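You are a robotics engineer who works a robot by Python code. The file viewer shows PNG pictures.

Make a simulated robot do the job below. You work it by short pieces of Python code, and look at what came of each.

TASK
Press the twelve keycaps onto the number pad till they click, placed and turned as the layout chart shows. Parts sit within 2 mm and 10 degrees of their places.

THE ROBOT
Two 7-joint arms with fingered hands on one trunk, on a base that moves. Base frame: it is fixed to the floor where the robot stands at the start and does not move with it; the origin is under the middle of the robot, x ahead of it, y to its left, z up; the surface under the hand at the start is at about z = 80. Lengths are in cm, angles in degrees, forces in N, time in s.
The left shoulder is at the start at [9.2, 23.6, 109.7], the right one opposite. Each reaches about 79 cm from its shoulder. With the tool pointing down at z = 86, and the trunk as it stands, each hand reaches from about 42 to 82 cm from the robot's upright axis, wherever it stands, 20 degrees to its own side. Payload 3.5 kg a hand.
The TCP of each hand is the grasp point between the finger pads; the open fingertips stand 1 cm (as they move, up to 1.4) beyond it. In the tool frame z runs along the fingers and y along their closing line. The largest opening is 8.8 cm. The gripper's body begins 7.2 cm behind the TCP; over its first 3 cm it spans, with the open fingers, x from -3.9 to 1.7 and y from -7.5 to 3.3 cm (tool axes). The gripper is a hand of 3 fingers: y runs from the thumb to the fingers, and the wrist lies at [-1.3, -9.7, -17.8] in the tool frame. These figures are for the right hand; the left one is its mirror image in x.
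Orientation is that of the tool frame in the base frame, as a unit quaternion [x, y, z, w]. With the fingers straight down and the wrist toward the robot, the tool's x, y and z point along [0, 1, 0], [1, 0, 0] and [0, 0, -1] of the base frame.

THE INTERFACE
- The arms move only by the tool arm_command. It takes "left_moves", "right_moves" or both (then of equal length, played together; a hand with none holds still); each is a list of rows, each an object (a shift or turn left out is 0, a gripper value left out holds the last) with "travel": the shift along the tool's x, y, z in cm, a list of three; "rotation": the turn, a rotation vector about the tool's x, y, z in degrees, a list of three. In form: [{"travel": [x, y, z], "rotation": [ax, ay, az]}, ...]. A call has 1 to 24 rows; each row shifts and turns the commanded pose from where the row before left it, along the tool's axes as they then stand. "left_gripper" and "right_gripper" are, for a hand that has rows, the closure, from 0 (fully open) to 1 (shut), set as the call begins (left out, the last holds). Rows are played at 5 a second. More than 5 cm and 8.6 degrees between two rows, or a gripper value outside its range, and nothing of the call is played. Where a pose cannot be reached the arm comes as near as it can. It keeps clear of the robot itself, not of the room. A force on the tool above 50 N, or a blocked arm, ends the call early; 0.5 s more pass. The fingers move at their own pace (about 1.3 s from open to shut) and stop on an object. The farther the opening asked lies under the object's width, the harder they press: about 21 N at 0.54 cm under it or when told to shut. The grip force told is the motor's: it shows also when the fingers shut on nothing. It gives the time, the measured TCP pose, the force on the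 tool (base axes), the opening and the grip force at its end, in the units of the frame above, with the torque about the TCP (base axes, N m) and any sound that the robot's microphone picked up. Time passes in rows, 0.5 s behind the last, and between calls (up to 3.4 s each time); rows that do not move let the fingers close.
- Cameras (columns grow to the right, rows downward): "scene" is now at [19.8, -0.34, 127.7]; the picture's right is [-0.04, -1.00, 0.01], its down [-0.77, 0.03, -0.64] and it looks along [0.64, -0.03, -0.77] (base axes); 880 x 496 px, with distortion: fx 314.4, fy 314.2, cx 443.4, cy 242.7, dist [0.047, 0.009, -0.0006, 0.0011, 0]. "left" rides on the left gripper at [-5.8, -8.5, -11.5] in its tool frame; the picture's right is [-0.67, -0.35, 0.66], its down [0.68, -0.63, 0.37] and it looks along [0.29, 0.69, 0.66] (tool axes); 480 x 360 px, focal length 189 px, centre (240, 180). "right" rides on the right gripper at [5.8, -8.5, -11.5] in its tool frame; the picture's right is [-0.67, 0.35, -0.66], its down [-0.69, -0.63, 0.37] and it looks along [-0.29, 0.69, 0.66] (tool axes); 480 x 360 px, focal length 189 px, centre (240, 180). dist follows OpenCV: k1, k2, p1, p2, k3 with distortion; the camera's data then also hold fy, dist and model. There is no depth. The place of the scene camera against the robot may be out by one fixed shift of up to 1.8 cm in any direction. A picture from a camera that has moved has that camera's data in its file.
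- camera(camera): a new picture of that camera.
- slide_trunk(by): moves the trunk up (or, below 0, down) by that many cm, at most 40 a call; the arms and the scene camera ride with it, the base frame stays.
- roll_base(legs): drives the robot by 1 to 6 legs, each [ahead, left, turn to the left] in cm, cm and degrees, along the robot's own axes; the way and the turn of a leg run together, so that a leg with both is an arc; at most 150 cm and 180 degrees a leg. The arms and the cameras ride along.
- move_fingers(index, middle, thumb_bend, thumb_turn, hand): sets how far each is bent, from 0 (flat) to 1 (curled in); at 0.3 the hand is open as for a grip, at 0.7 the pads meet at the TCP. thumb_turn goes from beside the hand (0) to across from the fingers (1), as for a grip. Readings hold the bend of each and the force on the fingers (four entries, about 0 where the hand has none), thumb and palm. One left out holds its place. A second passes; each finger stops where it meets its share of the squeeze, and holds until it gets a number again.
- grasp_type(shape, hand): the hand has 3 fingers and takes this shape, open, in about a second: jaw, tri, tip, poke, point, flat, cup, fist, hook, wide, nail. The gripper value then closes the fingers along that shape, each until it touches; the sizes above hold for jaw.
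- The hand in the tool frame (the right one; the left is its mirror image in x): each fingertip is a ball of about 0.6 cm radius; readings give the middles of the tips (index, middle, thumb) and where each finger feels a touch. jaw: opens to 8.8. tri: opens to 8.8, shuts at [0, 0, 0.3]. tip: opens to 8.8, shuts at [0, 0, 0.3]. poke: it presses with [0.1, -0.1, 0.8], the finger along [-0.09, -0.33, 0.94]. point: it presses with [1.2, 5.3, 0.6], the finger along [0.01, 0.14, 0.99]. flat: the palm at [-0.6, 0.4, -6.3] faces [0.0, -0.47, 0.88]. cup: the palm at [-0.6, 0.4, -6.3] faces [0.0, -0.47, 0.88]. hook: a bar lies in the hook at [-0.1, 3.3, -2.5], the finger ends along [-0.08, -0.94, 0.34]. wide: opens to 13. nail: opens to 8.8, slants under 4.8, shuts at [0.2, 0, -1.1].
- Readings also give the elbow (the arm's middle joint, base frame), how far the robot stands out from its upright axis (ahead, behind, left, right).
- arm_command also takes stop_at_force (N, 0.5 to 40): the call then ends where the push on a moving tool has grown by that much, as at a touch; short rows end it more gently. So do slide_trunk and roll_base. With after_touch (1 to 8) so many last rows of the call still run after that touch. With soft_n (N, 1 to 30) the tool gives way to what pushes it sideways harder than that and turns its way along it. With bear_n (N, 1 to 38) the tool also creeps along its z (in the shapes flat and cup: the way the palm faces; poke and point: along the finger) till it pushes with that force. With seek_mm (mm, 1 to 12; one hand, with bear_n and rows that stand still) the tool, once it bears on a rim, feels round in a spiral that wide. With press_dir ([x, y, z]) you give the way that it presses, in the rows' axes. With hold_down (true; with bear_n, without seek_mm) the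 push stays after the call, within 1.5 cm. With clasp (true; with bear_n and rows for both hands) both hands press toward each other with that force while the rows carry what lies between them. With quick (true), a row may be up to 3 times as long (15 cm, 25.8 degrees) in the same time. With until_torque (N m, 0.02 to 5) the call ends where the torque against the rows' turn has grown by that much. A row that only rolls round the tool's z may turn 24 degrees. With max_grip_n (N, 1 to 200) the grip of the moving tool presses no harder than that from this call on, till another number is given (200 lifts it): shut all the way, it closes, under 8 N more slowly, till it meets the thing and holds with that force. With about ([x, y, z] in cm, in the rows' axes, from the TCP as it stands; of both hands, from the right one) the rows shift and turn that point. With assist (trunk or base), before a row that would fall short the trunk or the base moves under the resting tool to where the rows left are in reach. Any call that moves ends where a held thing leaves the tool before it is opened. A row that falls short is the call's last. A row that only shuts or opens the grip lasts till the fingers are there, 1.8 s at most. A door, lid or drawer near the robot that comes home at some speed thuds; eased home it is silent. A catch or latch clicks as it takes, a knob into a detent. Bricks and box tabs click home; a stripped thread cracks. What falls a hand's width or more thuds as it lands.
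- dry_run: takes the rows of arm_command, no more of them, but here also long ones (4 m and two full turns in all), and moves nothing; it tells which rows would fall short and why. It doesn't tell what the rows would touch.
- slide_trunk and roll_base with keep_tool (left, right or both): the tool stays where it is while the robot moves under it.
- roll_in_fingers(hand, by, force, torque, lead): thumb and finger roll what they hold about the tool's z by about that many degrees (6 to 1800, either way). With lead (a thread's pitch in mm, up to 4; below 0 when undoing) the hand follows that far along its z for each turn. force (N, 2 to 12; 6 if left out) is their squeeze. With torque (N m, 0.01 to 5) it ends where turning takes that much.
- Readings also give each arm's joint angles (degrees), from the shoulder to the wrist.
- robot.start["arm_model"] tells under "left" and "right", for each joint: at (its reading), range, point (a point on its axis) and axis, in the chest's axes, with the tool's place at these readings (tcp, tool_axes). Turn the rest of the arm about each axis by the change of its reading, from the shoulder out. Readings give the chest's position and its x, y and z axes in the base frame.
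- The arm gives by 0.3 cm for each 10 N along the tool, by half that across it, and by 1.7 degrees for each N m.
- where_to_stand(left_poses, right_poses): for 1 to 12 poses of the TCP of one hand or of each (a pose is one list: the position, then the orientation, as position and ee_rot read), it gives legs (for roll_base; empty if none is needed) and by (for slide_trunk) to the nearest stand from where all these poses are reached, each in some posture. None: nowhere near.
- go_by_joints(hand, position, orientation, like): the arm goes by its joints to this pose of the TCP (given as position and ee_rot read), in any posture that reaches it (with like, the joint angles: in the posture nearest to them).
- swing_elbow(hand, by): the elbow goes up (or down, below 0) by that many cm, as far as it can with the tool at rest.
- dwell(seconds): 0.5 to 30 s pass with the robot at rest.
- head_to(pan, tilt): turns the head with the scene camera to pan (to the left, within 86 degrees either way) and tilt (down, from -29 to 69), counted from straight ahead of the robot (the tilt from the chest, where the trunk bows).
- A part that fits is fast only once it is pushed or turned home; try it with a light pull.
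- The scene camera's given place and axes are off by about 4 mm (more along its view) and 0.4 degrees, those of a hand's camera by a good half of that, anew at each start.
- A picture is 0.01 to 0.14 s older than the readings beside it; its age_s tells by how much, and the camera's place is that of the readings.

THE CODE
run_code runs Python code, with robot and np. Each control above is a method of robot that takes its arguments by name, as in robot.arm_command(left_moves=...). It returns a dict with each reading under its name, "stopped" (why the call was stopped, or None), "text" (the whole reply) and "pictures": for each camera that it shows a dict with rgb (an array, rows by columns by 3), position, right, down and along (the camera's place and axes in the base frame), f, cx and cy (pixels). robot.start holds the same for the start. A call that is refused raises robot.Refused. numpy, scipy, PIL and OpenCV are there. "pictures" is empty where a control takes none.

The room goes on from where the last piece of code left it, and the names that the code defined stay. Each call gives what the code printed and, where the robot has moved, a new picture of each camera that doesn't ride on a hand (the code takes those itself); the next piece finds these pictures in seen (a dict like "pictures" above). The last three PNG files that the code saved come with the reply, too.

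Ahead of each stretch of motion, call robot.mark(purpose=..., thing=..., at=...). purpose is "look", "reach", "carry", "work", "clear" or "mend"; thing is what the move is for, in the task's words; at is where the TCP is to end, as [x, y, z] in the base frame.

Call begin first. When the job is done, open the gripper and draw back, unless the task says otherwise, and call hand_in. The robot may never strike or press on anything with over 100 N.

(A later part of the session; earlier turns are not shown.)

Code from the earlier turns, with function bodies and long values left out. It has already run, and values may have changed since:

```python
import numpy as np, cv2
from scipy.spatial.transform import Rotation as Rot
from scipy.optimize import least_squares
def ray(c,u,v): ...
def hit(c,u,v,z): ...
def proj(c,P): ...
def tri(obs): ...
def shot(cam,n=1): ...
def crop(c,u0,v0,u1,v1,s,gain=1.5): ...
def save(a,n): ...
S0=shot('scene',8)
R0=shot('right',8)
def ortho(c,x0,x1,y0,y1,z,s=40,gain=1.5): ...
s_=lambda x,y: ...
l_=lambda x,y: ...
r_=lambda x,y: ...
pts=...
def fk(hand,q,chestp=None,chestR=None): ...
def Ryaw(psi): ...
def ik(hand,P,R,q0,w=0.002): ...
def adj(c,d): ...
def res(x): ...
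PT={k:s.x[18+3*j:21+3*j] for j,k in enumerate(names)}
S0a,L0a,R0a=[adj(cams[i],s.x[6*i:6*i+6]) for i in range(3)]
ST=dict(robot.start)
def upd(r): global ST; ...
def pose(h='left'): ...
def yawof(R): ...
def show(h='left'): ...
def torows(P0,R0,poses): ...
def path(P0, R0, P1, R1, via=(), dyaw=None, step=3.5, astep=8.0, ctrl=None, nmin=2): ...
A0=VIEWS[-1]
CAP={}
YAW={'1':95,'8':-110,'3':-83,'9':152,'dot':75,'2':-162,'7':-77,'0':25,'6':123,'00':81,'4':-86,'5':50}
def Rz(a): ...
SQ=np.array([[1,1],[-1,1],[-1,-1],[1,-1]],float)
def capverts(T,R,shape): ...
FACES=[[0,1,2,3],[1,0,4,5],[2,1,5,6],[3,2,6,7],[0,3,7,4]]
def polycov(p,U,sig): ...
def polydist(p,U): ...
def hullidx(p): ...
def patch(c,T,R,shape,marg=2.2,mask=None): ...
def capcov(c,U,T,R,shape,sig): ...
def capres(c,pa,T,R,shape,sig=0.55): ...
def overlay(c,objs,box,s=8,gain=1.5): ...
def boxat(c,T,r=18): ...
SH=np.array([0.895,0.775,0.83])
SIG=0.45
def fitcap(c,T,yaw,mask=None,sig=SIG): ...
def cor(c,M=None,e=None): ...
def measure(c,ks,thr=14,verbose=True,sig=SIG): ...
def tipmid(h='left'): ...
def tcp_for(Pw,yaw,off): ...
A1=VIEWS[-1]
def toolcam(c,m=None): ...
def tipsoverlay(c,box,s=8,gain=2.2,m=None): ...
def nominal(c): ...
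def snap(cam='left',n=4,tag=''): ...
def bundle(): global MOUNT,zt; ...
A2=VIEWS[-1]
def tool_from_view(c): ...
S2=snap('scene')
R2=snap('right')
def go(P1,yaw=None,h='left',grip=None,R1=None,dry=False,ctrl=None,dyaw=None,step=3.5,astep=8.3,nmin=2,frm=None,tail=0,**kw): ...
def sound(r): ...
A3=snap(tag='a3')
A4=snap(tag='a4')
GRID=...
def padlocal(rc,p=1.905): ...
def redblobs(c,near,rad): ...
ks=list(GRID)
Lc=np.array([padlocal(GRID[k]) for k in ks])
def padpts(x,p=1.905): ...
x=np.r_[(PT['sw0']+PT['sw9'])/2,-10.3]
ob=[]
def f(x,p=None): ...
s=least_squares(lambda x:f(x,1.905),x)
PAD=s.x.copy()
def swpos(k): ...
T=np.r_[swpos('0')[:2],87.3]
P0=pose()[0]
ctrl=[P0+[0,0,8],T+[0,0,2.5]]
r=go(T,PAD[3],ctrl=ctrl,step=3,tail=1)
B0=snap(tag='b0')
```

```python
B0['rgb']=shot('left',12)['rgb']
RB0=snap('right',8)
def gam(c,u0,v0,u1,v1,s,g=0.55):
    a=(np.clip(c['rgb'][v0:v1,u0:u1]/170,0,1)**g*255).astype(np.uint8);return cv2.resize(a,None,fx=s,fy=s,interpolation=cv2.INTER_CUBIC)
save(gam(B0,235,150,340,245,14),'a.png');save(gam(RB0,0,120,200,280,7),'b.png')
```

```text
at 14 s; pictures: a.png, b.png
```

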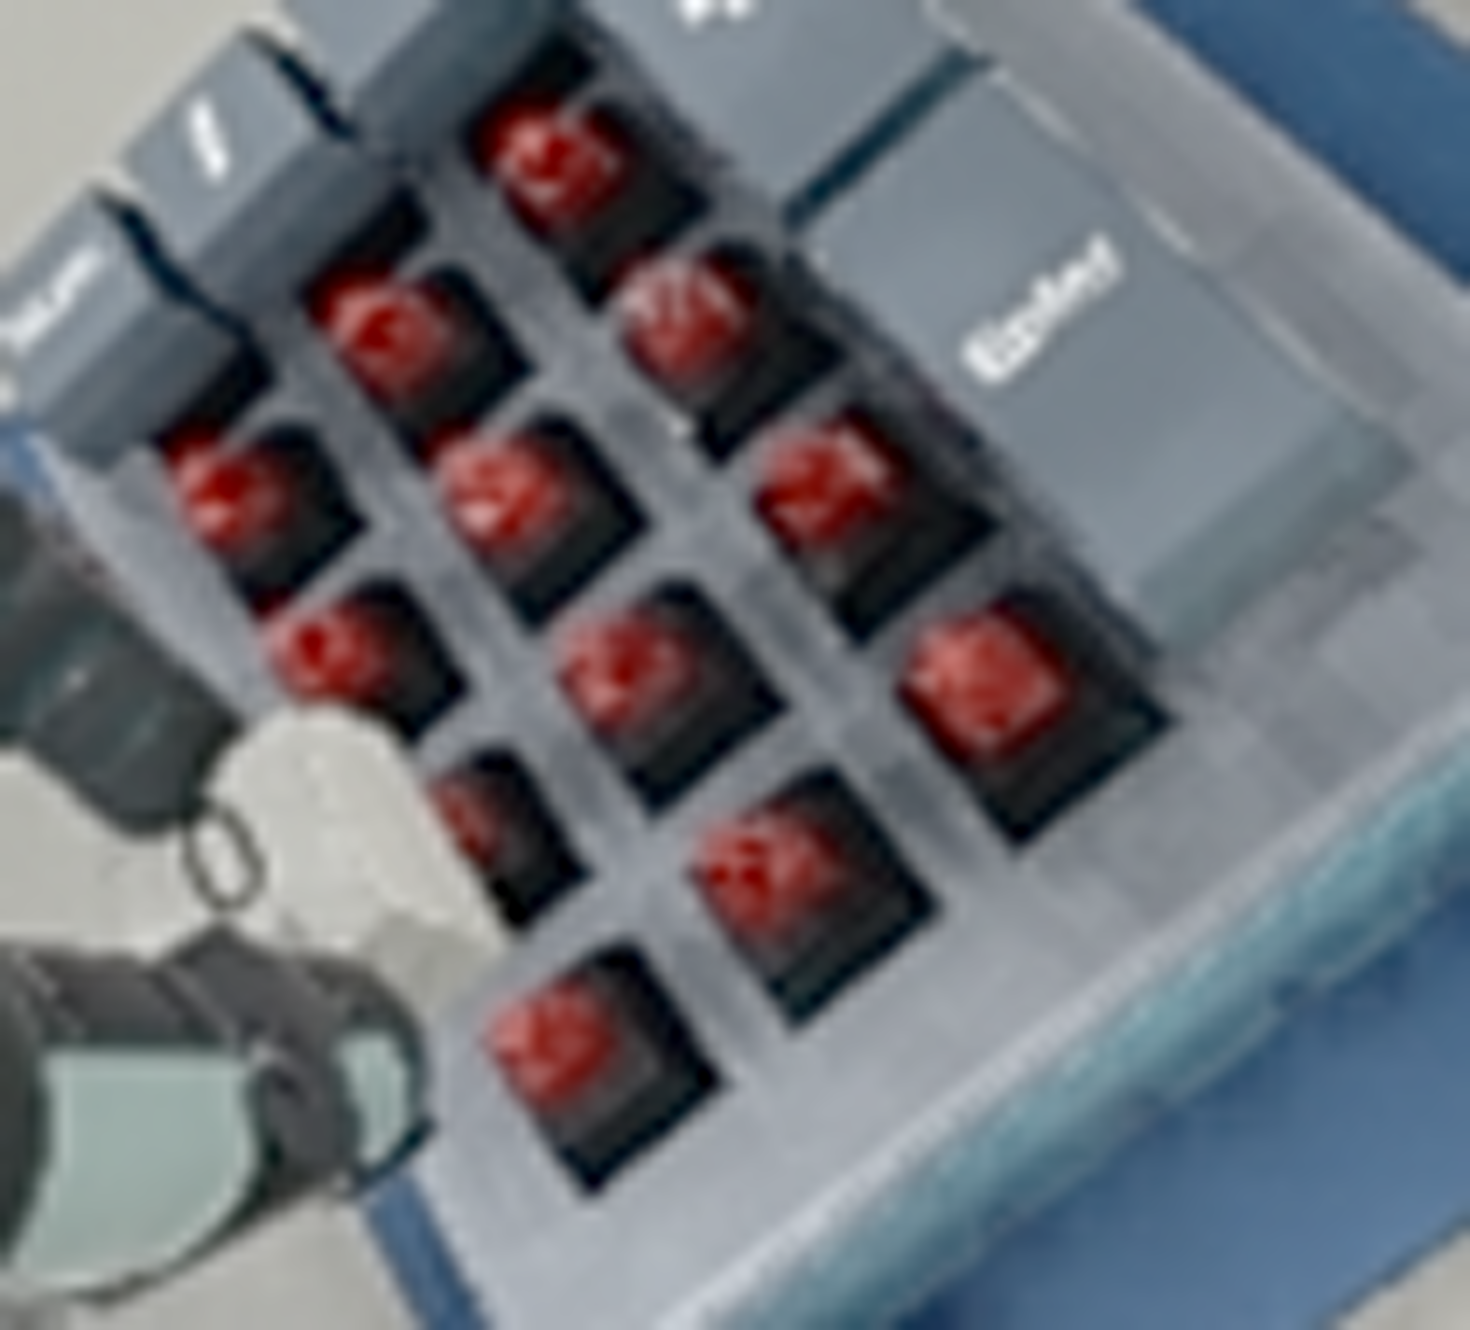

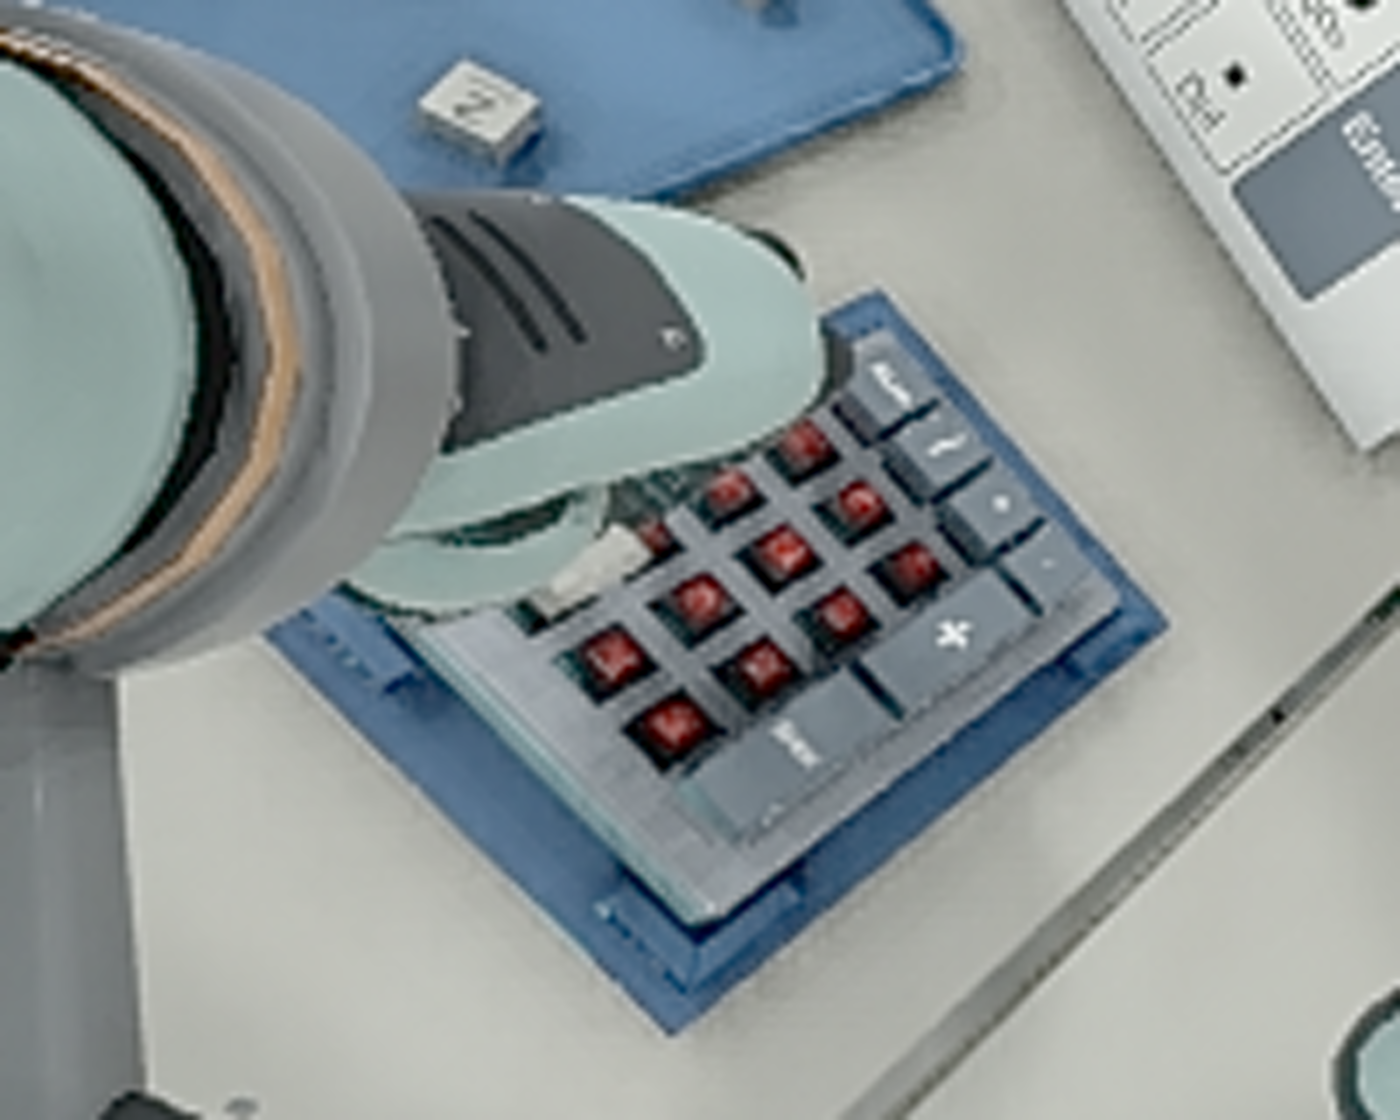

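```python
import time
def frust(cx,cy,z0,z1,a0,a1,ex=0.,ay=None):
    k=np.array([1,1 if ay is None else ay]);e=np.array([ex,0])
    return np.vstack([np.c_[SQ*(a1*k+e)+[cx,cy],np.full(4,z1)],np.c_[SQ*(a0*k+e)+[cx,cy],np.full(4,z0)]])
PG=dict(A=.70,B=.60,H=.5,sx=.33,ay=1.0,hs=.12,cw=.2,hc=.37,Zc=1.8,a=.91,b=.79,h=.87,p=1.905)
PLACED={}
def padsolids(g,placed=None,extra=()):
    S=[];p=g['p'];placed=PLACED if placed is None else placed
    for k,rc in GRID.items():
        x,y,_=padlocal(rc,p);L=[(frust(x,y,0,g['H'],g['A'],g['B']),'hous')]
        L.append((frust(x,y,g['H'],g['H']+g['hs'],g['sx'],g['sx'],ay=g['ay']),'red'))
        if k in placed:L.append((frust(x,y,g['Zc']-g['h'],g['Zc'],g['a'],g['b']),'white'))
        else:L.append((frust(x,y,g['H']+g['hs'],g['H']+g['hs']+g['hc'],g['cw'],g['cw']),'red'))
        S.append(((x,y),L))
    for rc,ex in [((0,0),0),((0,1),0),((0,2),0),((0,3),0),((1.5,3),p/2),((3.5,3),p/2)]:
        x,y,_=padlocal(rc,p)
        S.append(((x,y),[(frust(x,y,0,g['H'],g['A'],g['B']),'hous'),(frust(x,y,g['Zc']-g['h'],g['Zc'],g['a'],g['b'],ex),'grey')]))
    return S
CLS={'hous':0,'red':1,'grey':2,'white':3}
def pincam(pos,B,c):return dict(c,position=pos,right=B[:,0],down=B[:,1],along=B[:,2])
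def camB(c):return np.array([c['right'],c['down'],c['along']]).T
def topad(c,pad):
    R=Rz(pad[3]);return pincam(R.T@(c['position']-pad[:3]),R.T@camB(c),c)
def padrender(c,U,g,sig,placed=None):
    # c: camera in the pad frame
    S=padsolids(g,placed);S.sort(key=lambda s:-(abs(s[0][0]-c['position'][0])+abs(s[0][1]-c['position'][1])))
    W=np.zeros((len(U),21));W[:,20]=1
    lv=[[],[],[]]
    for _,L in S:
        for V,cl in L:lv[0 if cl=='hous' else (1 if cl=='red' else 2)].append((V,cl))
    for V,cl in lv[0]+lv[1]+lv[2]:
        p=proj(c,V);lo=p.min(0)-2;hi=p.max(0)+2
        i=np.nonzero((U[:,0]>lo[0])&(U[:,0]<hi[0])&(U[:,1]>lo[1])&(U[:,1]<hi[1]))[0]
        if not len(i):continue
        u=U[i];sil=polycov(p[hullidx(p)],u,sig);cv=np.zeros((len(i),5));m=V.mean(0)
        for j,f in enumerate(FACES):
            n=np.cross(V[f[1]]-V[f[0]],V[f[2]]-V[f[1]])
            if n@(V[f].mean(0)-m)<0:n=-n
            if n@(c['position']-V[f[0]])>0:cv[:,j]=polycov(p[f],u,sig)
        cv=cv/np.maximum(cv.sum(1,keepdims=True),1e-9)*sil[:,None]
        W[i]*=(1-sil)[:,None];W[i,5*CLS[cl]:5*CLS[cl]+5]+=cv
    return W
PRI=np.vstack([np.tile([12,12,12.],(5,1)),np.tile([90,15,15.],(5,1)),np.tile([40,47,52.],(5,1)),np.tile([100,100,92.],(5,1)),[[75,78,82.]]])
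def padres(c,pa,g,sig=SIG,ret=False,placed=None):
    W=padrender(c,pa['U'],g,sig,placed);d=(pa['U']-pa['U'].mean(0))/40
    A=np.c_[W,W[:,20:]*d,W[:,10:11]*d,W[:,15:16]*d];lam=np.eye(27)*.05;pr=np.vstack([PRI,np.zeros((6,3))])
    co=np.linalg.solve(A.T@A+lam,A.T@pa['I']+lam@pr)
    return A@co if ret else (A@co-pa['I']).ravel()
def polymask(polys,shape=(360,480)):
    m=np.zeros(shape,np.uint8)
    for p in polys:cv2.fillPoly(m,[np.round(np.array(p)-.5).astype(np.int32)],1)
    return m>0
HAND=polymask([[(0,100),(180,136),(198,142),(236,176),(252,196),(263,196),(275,217),(269,237),(245,247),(222,252),(150,260),(110,360),(0,360)]])
def padpatch(c,g,mask=None,placed=None):
    p=g['p'];H,W=c['rgb'].shape[:2];placed=PLACED if placed is None else placed
    x0,x1,y0,y1=-2*p-.25,3*p-.1,-2.5*p-.2,1.5*p+.25
    a=np.array([[x0,y0,0],[x0,y1,0],[x1,y1,0],[x1,y0,0]])
    polys=[proj(c,a)]
    m=polymask(polys,(H,W))
    txt=[]
    for rc,ex in [((0,0),0),((0,1),0),((0,2),0),((0,3),0),((1.5,3),0),((3.5,3),0)]+[(GRID[k],0) for k in placed]:
        x,y,_=padlocal(rc,p);txt.append(proj(c,np.c_[SQ*.6+[x,y],np.full(4,g['Zc'])]))
    m&=~polymask(txt,(H,W))
    if mask is not None:m&=~mask
    vv,uu=np.nonzero(m);return dict(U=np.c_[uu,vv]+.5,I=c['rgb'][vv,uu].astype(float))
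def padoverlay(c,g,box,s=10,placed=None,objs=()):
    u0,v0,u1,v1=box;im=gam(c,u0,v0,u1,v1,s).copy()
    Vs=[(V,(255,255,0)) for _,L in padsolids(g,placed) for V,cl in L[-1:]]+[(V,(0,255,0)) for _,L in padsolids(g,placed) for V,cl in L[:1] if L[-1][1]=='red']+[(V,(255,0,255)) for V in objs]
    for V,col in Vs:
        p=(proj(c,V)-[u0,v0])*s-.5;m=V.mean(0)
        for f in FACES:
            n=np.cross(V[f[1]]-V[f[0]],V[f[2]]-V[f[1]])
            if n@(V[f].mean(0)-m)<0:n=-n
            if n@(c['position']-V[f[0]])>0:cv2.polylines(im,[np.round(p[f]*16).astype(np.int32)],True,col,1,cv2.LINE_AA,4)
    return im
cc=cor(B0);b=redblobs(B0,proj(cc,padpts(PAD)),6);print((b[:,:2]-proj(cc,padpts(PAD))).round(1).T)
PADF=np.r_[PAD[:2],PAD[2]-0.65,PAD[3]]
save(padoverlay(topad(cc,PADF),PG,(228,120,345,245),10),'a.png')
```

```text
[[-0.6 -0.6 -0.9 -0.  -0.  -0.3  2.  -0.7 -0.6 -0.7 -0.7 -0.9]
 [ 0.  -0.3 -0.4  0.   0.2  0.7 -1.2  0.3  0.2 -0.2  0.3  0.4]]
at 14 s; pictures: a.png
```

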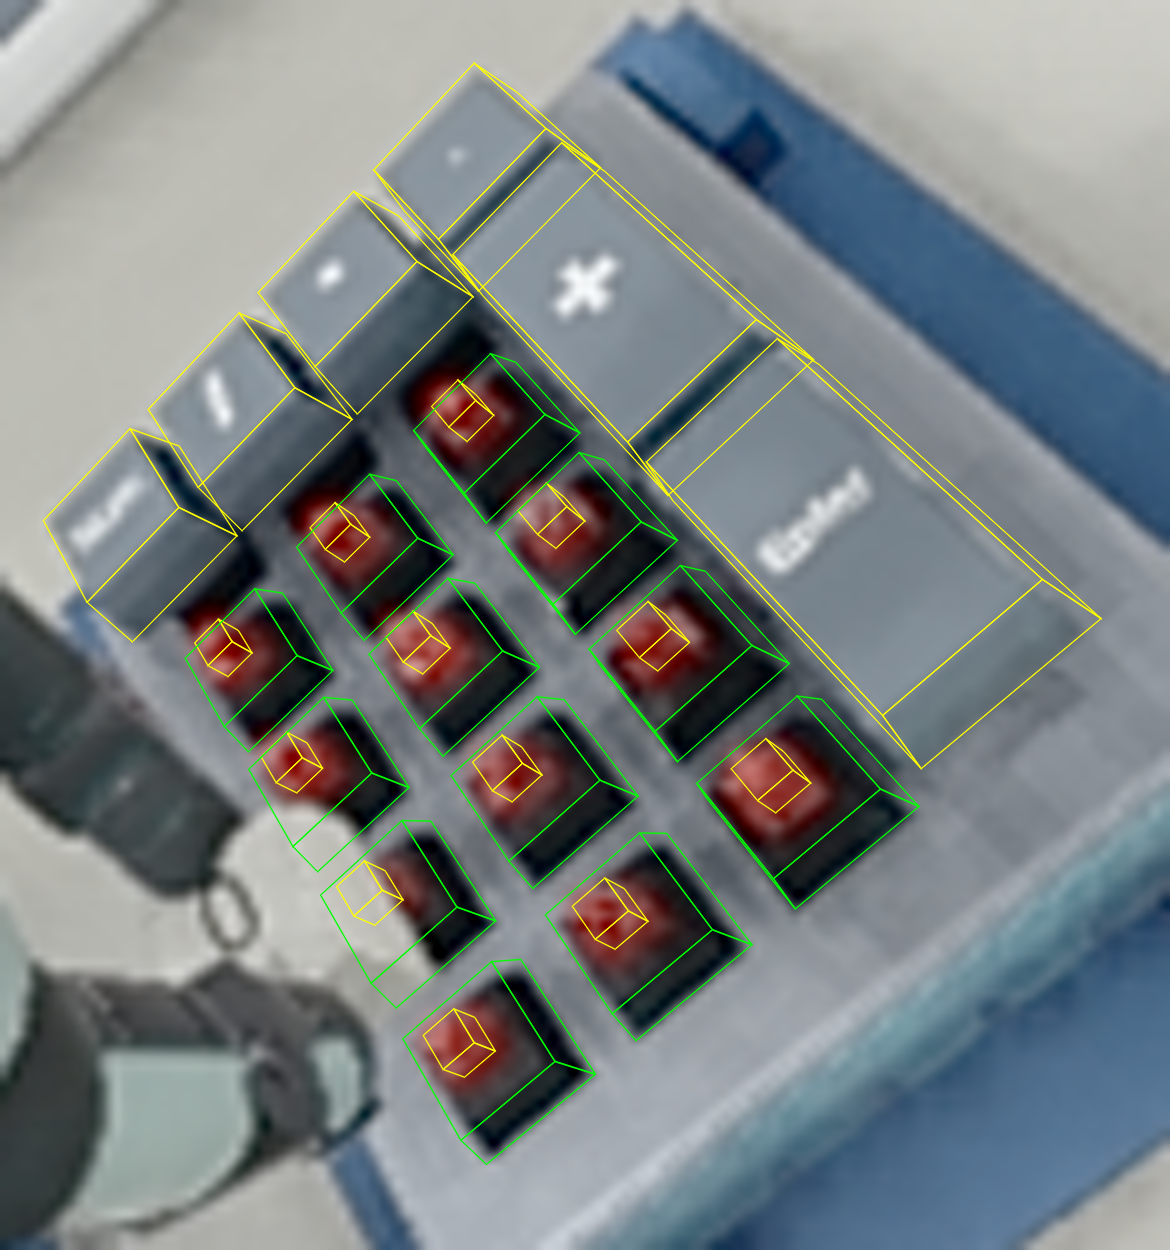

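```python
GK=['A','B','H','sx','ay','hs','cw','hc','Zc','a','b','h']
def adjat(c,d,ctr):
    # turn about ctr, then shift
    R=Rot.from_rotvec(np.radians(d[3:6])).as_matrix()
    return pincam(ctr+R@(c['position']-ctr)+d[:3],R@camB(c),c)
def fitgeom(vs,masks,g0,keys=GK,nfev=12):
    cs=[topad(cor(v),PADF) for v in vs];pas=[padpatch(c,g0,m) for c,m in zip(cs,masks)];n=len(keys)
    def f(x):
        g=dict(g0,**dict(zip(keys,x[:n])));r=[]
        for i,(c,pa) in enumerate(zip(cs,pas)):
            d=x[n+7*i:n+7*i+6];r.append(padres(adjat(c,d,np.zeros(3)),pa,g,x[n+7*i+6])/8);r.append(d/[.3,.3,.3,.15,.15,.4]*2.5)
        r.append((x[:n]-[g0[k] for k in keys])/0.15)
        return np.concatenate(r)
    x0=np.r_[[g0[k] for k in keys],np.tile([0,0,0,0,0,0,.55],len(vs))]
    s=least_squares(f,x0,loss='soft_l1',f_scale=1.5,x_scale='jac',max_nfev=nfev,diff_step=None)
    g=dict(g0,**dict(zip(keys,s.x[:n])));D=s.x[n:].reshape(-1,7)
    return g,D,[adjat(c,d[:6],np.zeros(3)) for c,d in zip(cs,D)],pas,s
t0=time.time();g,D,cs,pas,s=fitgeom([B0,R0,S0],[HAND,None,None],PG);print(time.time()-t0)
print({k:round(float(v),3) for k,v in g.items()});print(D.round(3),np.std(s.fun))
save(padoverlay(cs[0],g,(228,120,345,245),10),'a.png')
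im=cs[0]['rgb'].copy();pa=pas[0];uv=pa['U'].astype(int);im[uv[:,1],uv[:,0]]=padres(cs[0],pa,g,D[0,6],True)
save(np.hstack([gam(dict(rgb=im),228,120,345,245,7),gam(cs[0],228,120,345,245,7)]),'b.png')
```

```text
68.5853419303894
{'A': 0.681, 'B': 0.582, 'H': 0.457, 'sx': 0.235, 'ay': 1.359, 'hs': 0.461, 'cw': 0.187, 'hc': 0.363, 'Zc': 2.003, 'a': 1.147, 'b': 0.815, 'h': 0.321, 'p': 1.905}
[[-0.111 -0.071  0.305  0.047  0.383  0.578  0.653]
 [-0.108 -0.095  0.379 -0.022  0.014  0.211  0.409]
 [-0.075  0.014  0.322  0.444  0.079  0.371  0.58 ]] 1.0195963953072666
at 14 s; pictures: a.png, b.png
```

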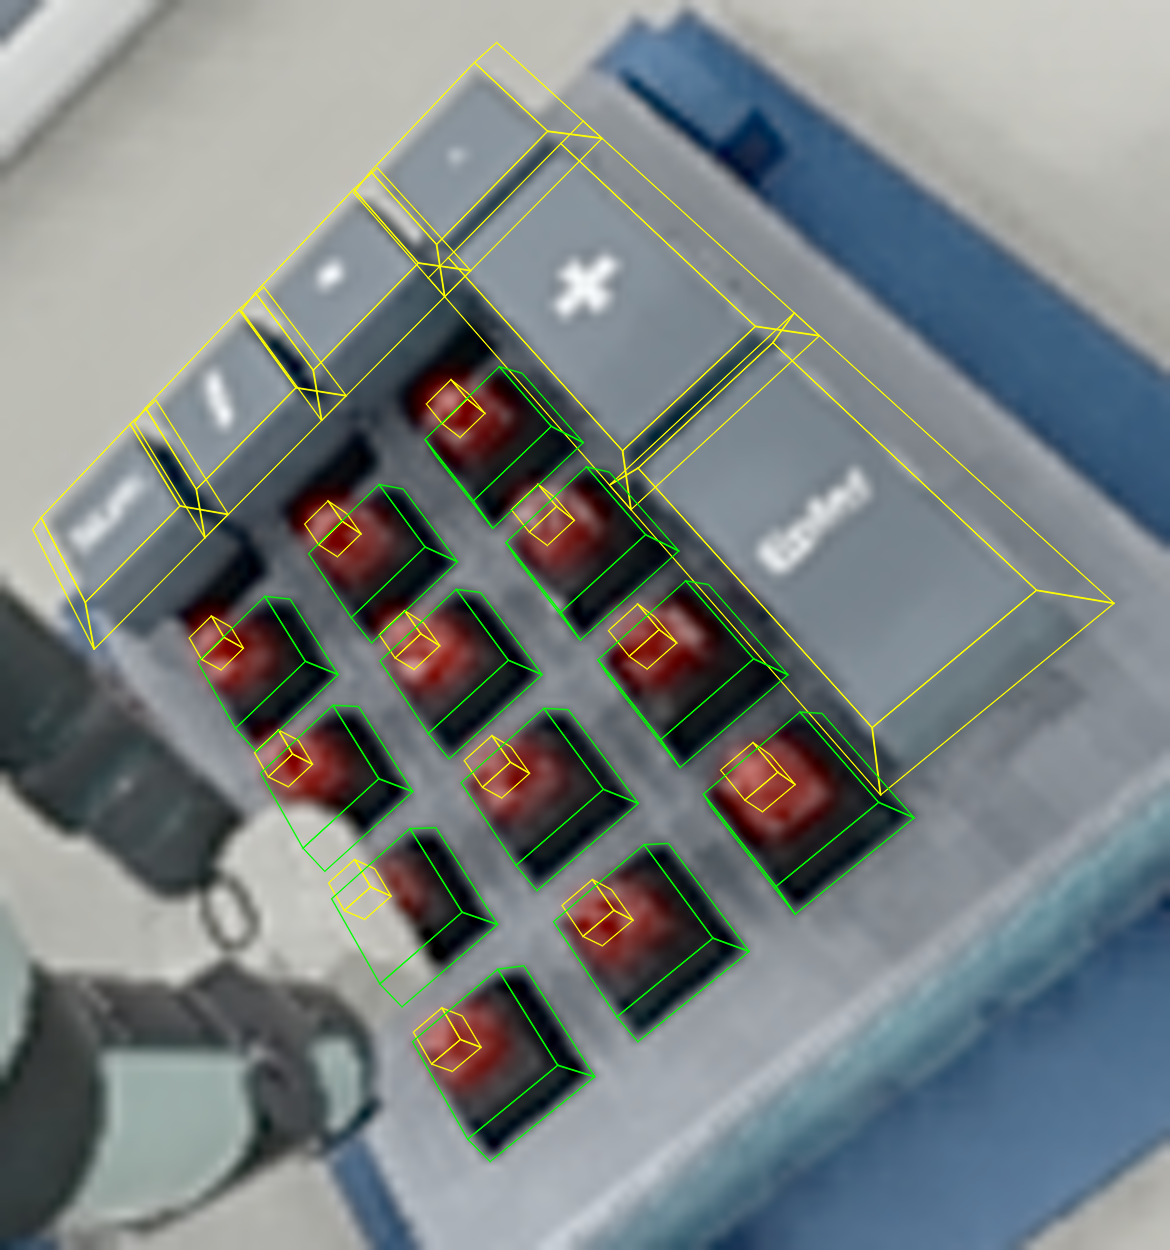

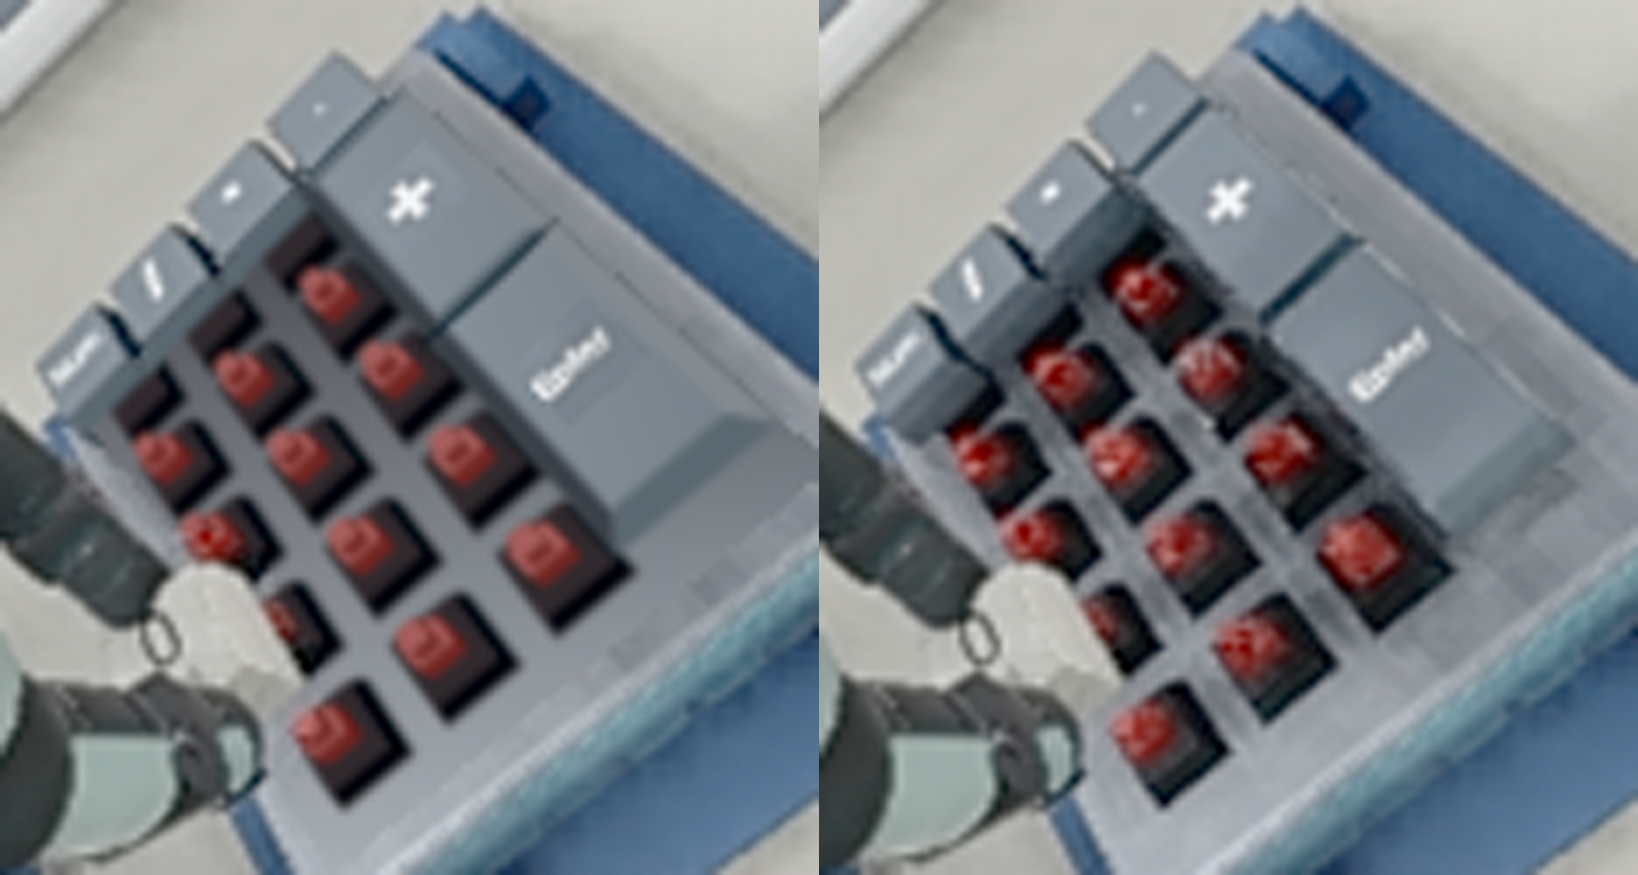

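```python
import os; print(os.cpu_count())
# cap shape from the closest tray views
items=[(A1,'2'),(A1,'6'),(A1,'00'),(A1,'4'),(A1,'dot'),(A2,'2'),(A2,'6'),(A2,'dot'),(A3,'dot'),(A3,'2'),(A0,'00'),(A0,'2'),(A1,'1'),(A3,'1')]
items=[(cor(v,e=v['e']),k) for v,k in items];pa_=[patch(c,CAP[k],Rz(YAW[k]),SH) for c,k in items]
def f(x):return np.concatenate([capres(c,pa,CAP[k]+np.r_[x[4+2*i:6+2*i],0],Rz(YAW[k]),x[:3],x[3]) for i,((c,k),pa) in enumerate(zip(items,pa_))])
s=least_squares(f,np.r_[SH,.45,np.zeros(2*len(items))],loss='soft_l1',f_scale=8,x_scale='jac',max_nfev=8);print('cap shape',s.x[:4],s.x[4:].reshape(-1,2).mean(0))
SHF=s.x[:3].copy()
PADF=PADF+np.array([0.1,0.07,-0.33,-0.4])
g0=dict(g,a=.905,b=.79,h=.88,Zc=1.85)
t0=time.time();g,D,cs,pas,s=fitgeom([B0,R0],[HAND,None],g0,keys=['A','B','H','hs','hc','Zc'],nfev=7);print(time.time()-t0)
print({k:round(float(v),3) for k,v in g.items()});print(D.round(3),np.std(s.fun))
save(padoverlay(cs[0],g,(228,120,345,245),10),'a.png')
```

```text
2
cap shape [0.91984414 0.79670103 0.81714619 0.48195382] [-0.00308622  0.00282058]
20.18911647796631
{'A': 0.686, 'B': 0.61, 'H': 0.353, 'sx': 0.235, 'ay': 1.359, 'hs': 0.511, 'cw': 0.187, 'hc': 0.357, 'Zc': 1.962, 'a': 0.905, 'b': 0.79, 'h': 0.88, 'p': 1.905}
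[[ 0.054  0.063 -0.175  0.007  0.147  0.286  0.835]
 [-0.03  -0.02   0.06   0.113  0.318 -0.177  0.429]] 1.1603077516940596
at 14 s; pictures: a.png
```

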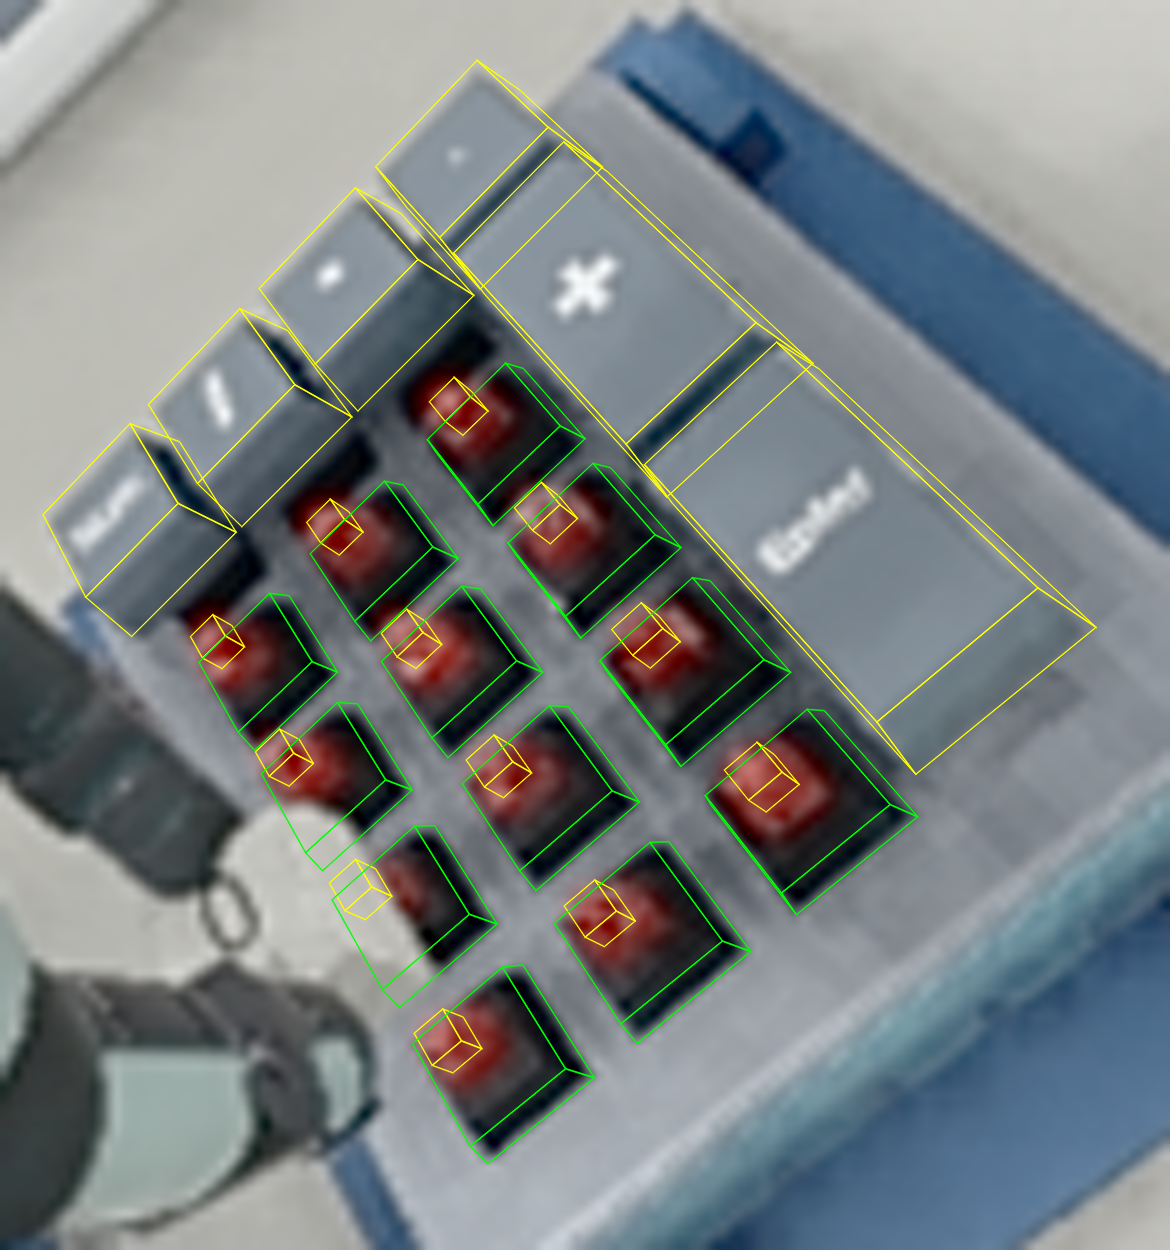

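```python
SH=np.array([0.915,0.795,0.83]);SIG=0.48
PG=dict(g,H=0.42,hs=0.47,hc=0.36,Zc=1.96,A=.685,B=.595,a=.915,b=.795,h=.85)
# cap frame in the tool frame: z up = -tool z; cap x = tool y
CT=np.array([[0,1,0],[1,0,0],[0,0,-1.]])
def heldR(a):return Rot.from_rotvec(np.radians(a)).as_matrix()@CT
FING=polymask([[(215,175),(238,180),(253.5,201),(249,207),(244,211),(238,208),(215,195)],[(230,216),(244,217.5),(249,214.5),(254,215.5),(257,217),(262,217.5),(267,221),(268,236),(230,245)]])
def fitheld(c,x0,sd=(.3,.3,.03,4,4,6),mask=None,prior=None):
    tc=toolcam(c);x=np.array(x0,float);prior=np.array(x0 if prior is None else prior,float);mask=FING if mask is None else mask
    for it in range(2):
        pa=patch(tc,x[:3],heldR(x[3:]),SH,mask=~mask)
        s=least_squares(lambda x:np.r_[capres(tc,pa,x[:3],heldR(x[3:]),SH,SIG)/12,(x-prior)/sd],x,loss='soft_l1',f_scale=1,x_scale=[.1,.1,.1,3,3,3],max_nfev=25);x=s.x
    return x,np.std(s.fun),np.sqrt(np.diag(np.linalg.inv(s.jac.T@s.jac)))
def heldoverlay(c,x,box=(230,188,285,243),s=14,mask=None):
    im=overlay(toolcam(c),[(x[:3],heldR(x[3:]),SH)],box,s,1.7)
    if mask is not None:
        m=cv2.resize(mask[box[1]:box[3],box[0]:box[2]].astype(np.uint8),None,fx=s,fy=s,interpolation=cv2.INTER_NEAREST)
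        cn,_=cv2.findContours(m,cv2.RETR_LIST,cv2.CHAIN_APPROX_NONE);cv2.drawContours(im,cn,-1,(0,255,0),1)
    return im
x3=fitheld(A3,[-0.03,0.1,0.23,0,0,0],sd=(.3,.3,.001,.01,.01,6),mask=polymask([[(230,216),(246,224),(259,218),(266,226),(268,236),(230,245)]]));print(x3)
x4=fitheld(A4,[-0.03,-0.1,0.23,0,0,0]);print(x4)
x5=fitheld(A4,[-0.03,-0.1,0.23,0,0,0],sd=(.3,.3,.3,4,4,6));print(x5)
save(np.hstack([heldoverlay(A3,x3[0],s=11),heldoverlay(A4,x4[0],mask=FING,s=11),heldoverlay(B0,x4[0],s=11)]),'a.png')
```

```text
(array([-6.00073190e-02,  1.19446912e-01,  2.29873166e-01,  1.86671488e-04,
        7.70512132e-05,  1.06686444e+00]), np.float64(0.7418180569727095), array([0.00438305, 0.00439637, 0.00101181, 0.0100005 , 0.00999916,
       0.38373101]))
(array([-0.19944634, -0.29402712, -0.00791108,  0.27839163,  0.65585533,
        0.36539846]), np.float64(0.6218874158567527), array([0.03511564, 0.05967593, 0.08450563, 1.01284653, 0.94697811,
       0.48236714]))
(array([-0.26964867, -0.41481399, -0.18227993,  1.65286081,  0.72539477,
        0.1583146 ]), np.float64(0.5546667865717598), array([0.03270547, 0.05509862, 0.07825692, 0.96953905, 0.89764652,
       0.45740481]))
at 14 s; pictures: a.png
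```

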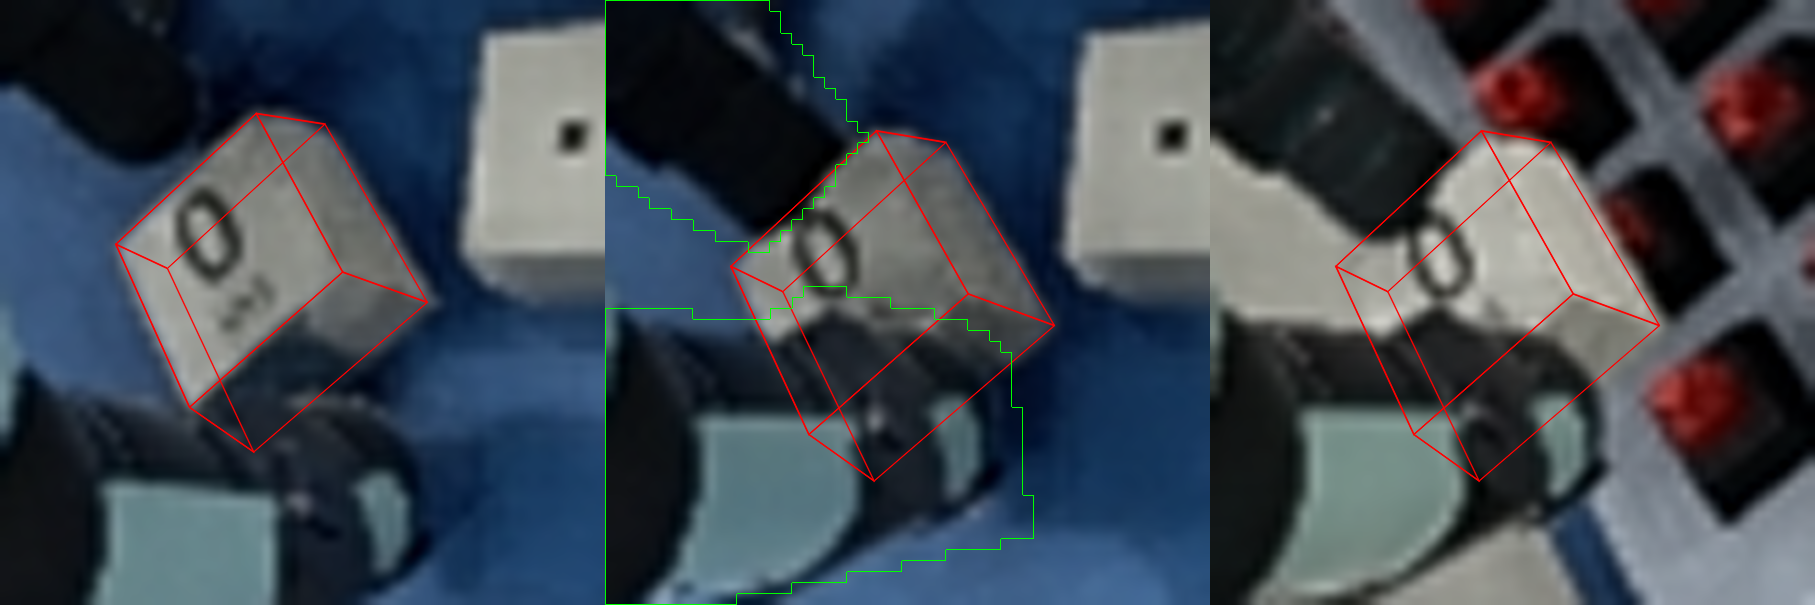

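```python
def fitheld(c,x0,z,mask=None,sdt=3):
    tc=toolcam(c);x=np.array([x0[0],x0[1],x0[3],x0[4],x0[5]],float);mask=FING if mask is None else mask
    full=lambda x:np.r_[x[:2],z,x[2:]]
    for it in range(2):
        X=full(x);pa=patch(tc,X[:3],heldR(X[3:]),SH,mask=~mask)
        def f(x):
            X=full(x);r=capres(tc,pa,X[:3],heldR(X[3:]),SH,SIG)/8
            return np.r_[np.sign(r)*np.sqrt(2*(np.sqrt(1+r*r)-1))*0.4,x[2:4]/sdt]
        s=least_squares(f,x,x_scale=[.1,.1,3,3,3],max_nfev=25);x=s.x
    return full(x),np.std(s.fun)
HELD,e=fitheld(A4,[-0.08,-0.12,0.23,0,0,0],0.23);print(HELD.round(2),e)
def fitpad(v,mask=None,c0=None,nfev=8,sd=(.12,.12,.12,.15,.15,.3)):
    c=topad(cor(v),PADF);d=np.zeros(6);ctr=np.zeros(3)
    for it in range(2):
        pa=padpatch(adjat(c,d,ctr),PG,HAND if mask is None else mask)
        def f(d):
            r=padres(adjat(c,d,ctr),pa,PG,0.65)/10
            return np.r_[np.sign(r)*np.sqrt(2*(np.sqrt(1+r*r)-1))*0.3,d/sd]
        s=least_squares(f,d,x_scale=[.1,.1,.1,.3,.3,.3],max_nfev=nfev if it==0 else 3,xtol=1e-3,ftol=1e-4);d=s.x
    cc=adjat(c,d,ctr);v['pc']=cc;v['pd']=d
    return cc,d,np.std(s.fun)
def toolpose(cc):
    tc=toolcam(cc);R=camB(cc)@camB(tc).T;return cc['position']-R@tc['position'],R
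def capinpad(v,H=None):
    H=HELD if H is None else H
    P,R=toolpose(v['pc']);Rc=R@heldR(H[3:]);T=P+R@H[:3];return T,Rc,T-Rc[:,2]*SH[2]
def report(v,k):
    T,Rc,Bm=capinpad(v);e=Bm-padlocal(GRID[k]);print('cap bottom rel. switch',e.round(3),'(stem top %.2f)'%(PG['H']+PG['hs']+PG['hc']),'tilt',np.degrees(Rc[:2,2]).round(1),'yaw',np.degrees(np.arctan2(Rc[1,0],Rc[0,0])).round(1))
    return e
PADF=PADF+np.array([-0.03,-0.03,0.08,-0.1]);print(PADF)
cc,d,e=fitpad(B0);print(d.round(3),e);report(B0,'0')
def padmove(v,k,zb,yaw=0,level=True,**kw):
    # bring the held cap's bottom centre over switch k at height zb above the plate
    P,R=toolpose(v['pc']);R1=Rz(yaw)@heldR(HELD[3:]*[level,level,1]).T
    P1=padlocal(GRID[k])+[0,0,zb]-R1@(HELD[:3]-heldR(HELD[3:])[:,2]*SH[2])
    print('move',(P1-P).round(2),np.degrees(Rot.from_matrix(R1@R.T).as_rotvec()).round(1))
    return go(P1,R1=R1,frm=(P,R),**kw)
r=padmove(B0,'0',1.55,level=False,step=0.7,tail=1);show()
B1=snap(tag='b1',n=8);cc,d,e=fitpad(B1);print(d.round(3),e);report(B1,'0')
T,Rc,_=capinpad(B1);save(padoverlay(cc,PG,(215,110,345,245),9,objs=[capverts(T,Rc,SH)]),'a.png');save(gam(B1,225,170,305,250,13),'b.png')
```

```text
[-0.1  -0.12  0.23 -0.95  0.2   0.71] 0.29204572911393806
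[ 51.80198877  -5.61176027  82.44308331 -10.25044085]
[ 0.005  0.015 -0.034  0.024  0.056  0.158] 0.23928672757179453
cap bottom rel. switch [-3.000e-03 -2.580e-01  3.743e+00] (stem top 1.25) tilt [-0.8 -0.1] yaw 0.1
move [ 0.    0.26 -2.19] [ 0.1 -0.1 -0.1]
t 15.8 stop None P [49.51 -3.04 85.08] yaw -9.6 z-axis [-0.    -0.003 -1.   ] F [0.2, 0.1, -0.2] w 0.84 gf 5.4
  tips [[-0.05, 1.02, 0.43], [0.73, -0.3, -4.69], [-0.04, -1.4, 0.24]] ff [5.0, 0.1, 0.0, 0.1, 5.2, 0.0] q [78.0, 28.7, -65.1, 108.3, 71.8, -111.3, 114.8]
[ 0.043  0.062 -0.017  0.051  0.116  0.051] 0.2250131557155684
cap bottom rel. switch [0.041 0.064 1.583] (stem top 1.25) tilt [-0.9 -0.1] yaw -0.0
at 16 s; pictures: scene, a.png, b.png
```

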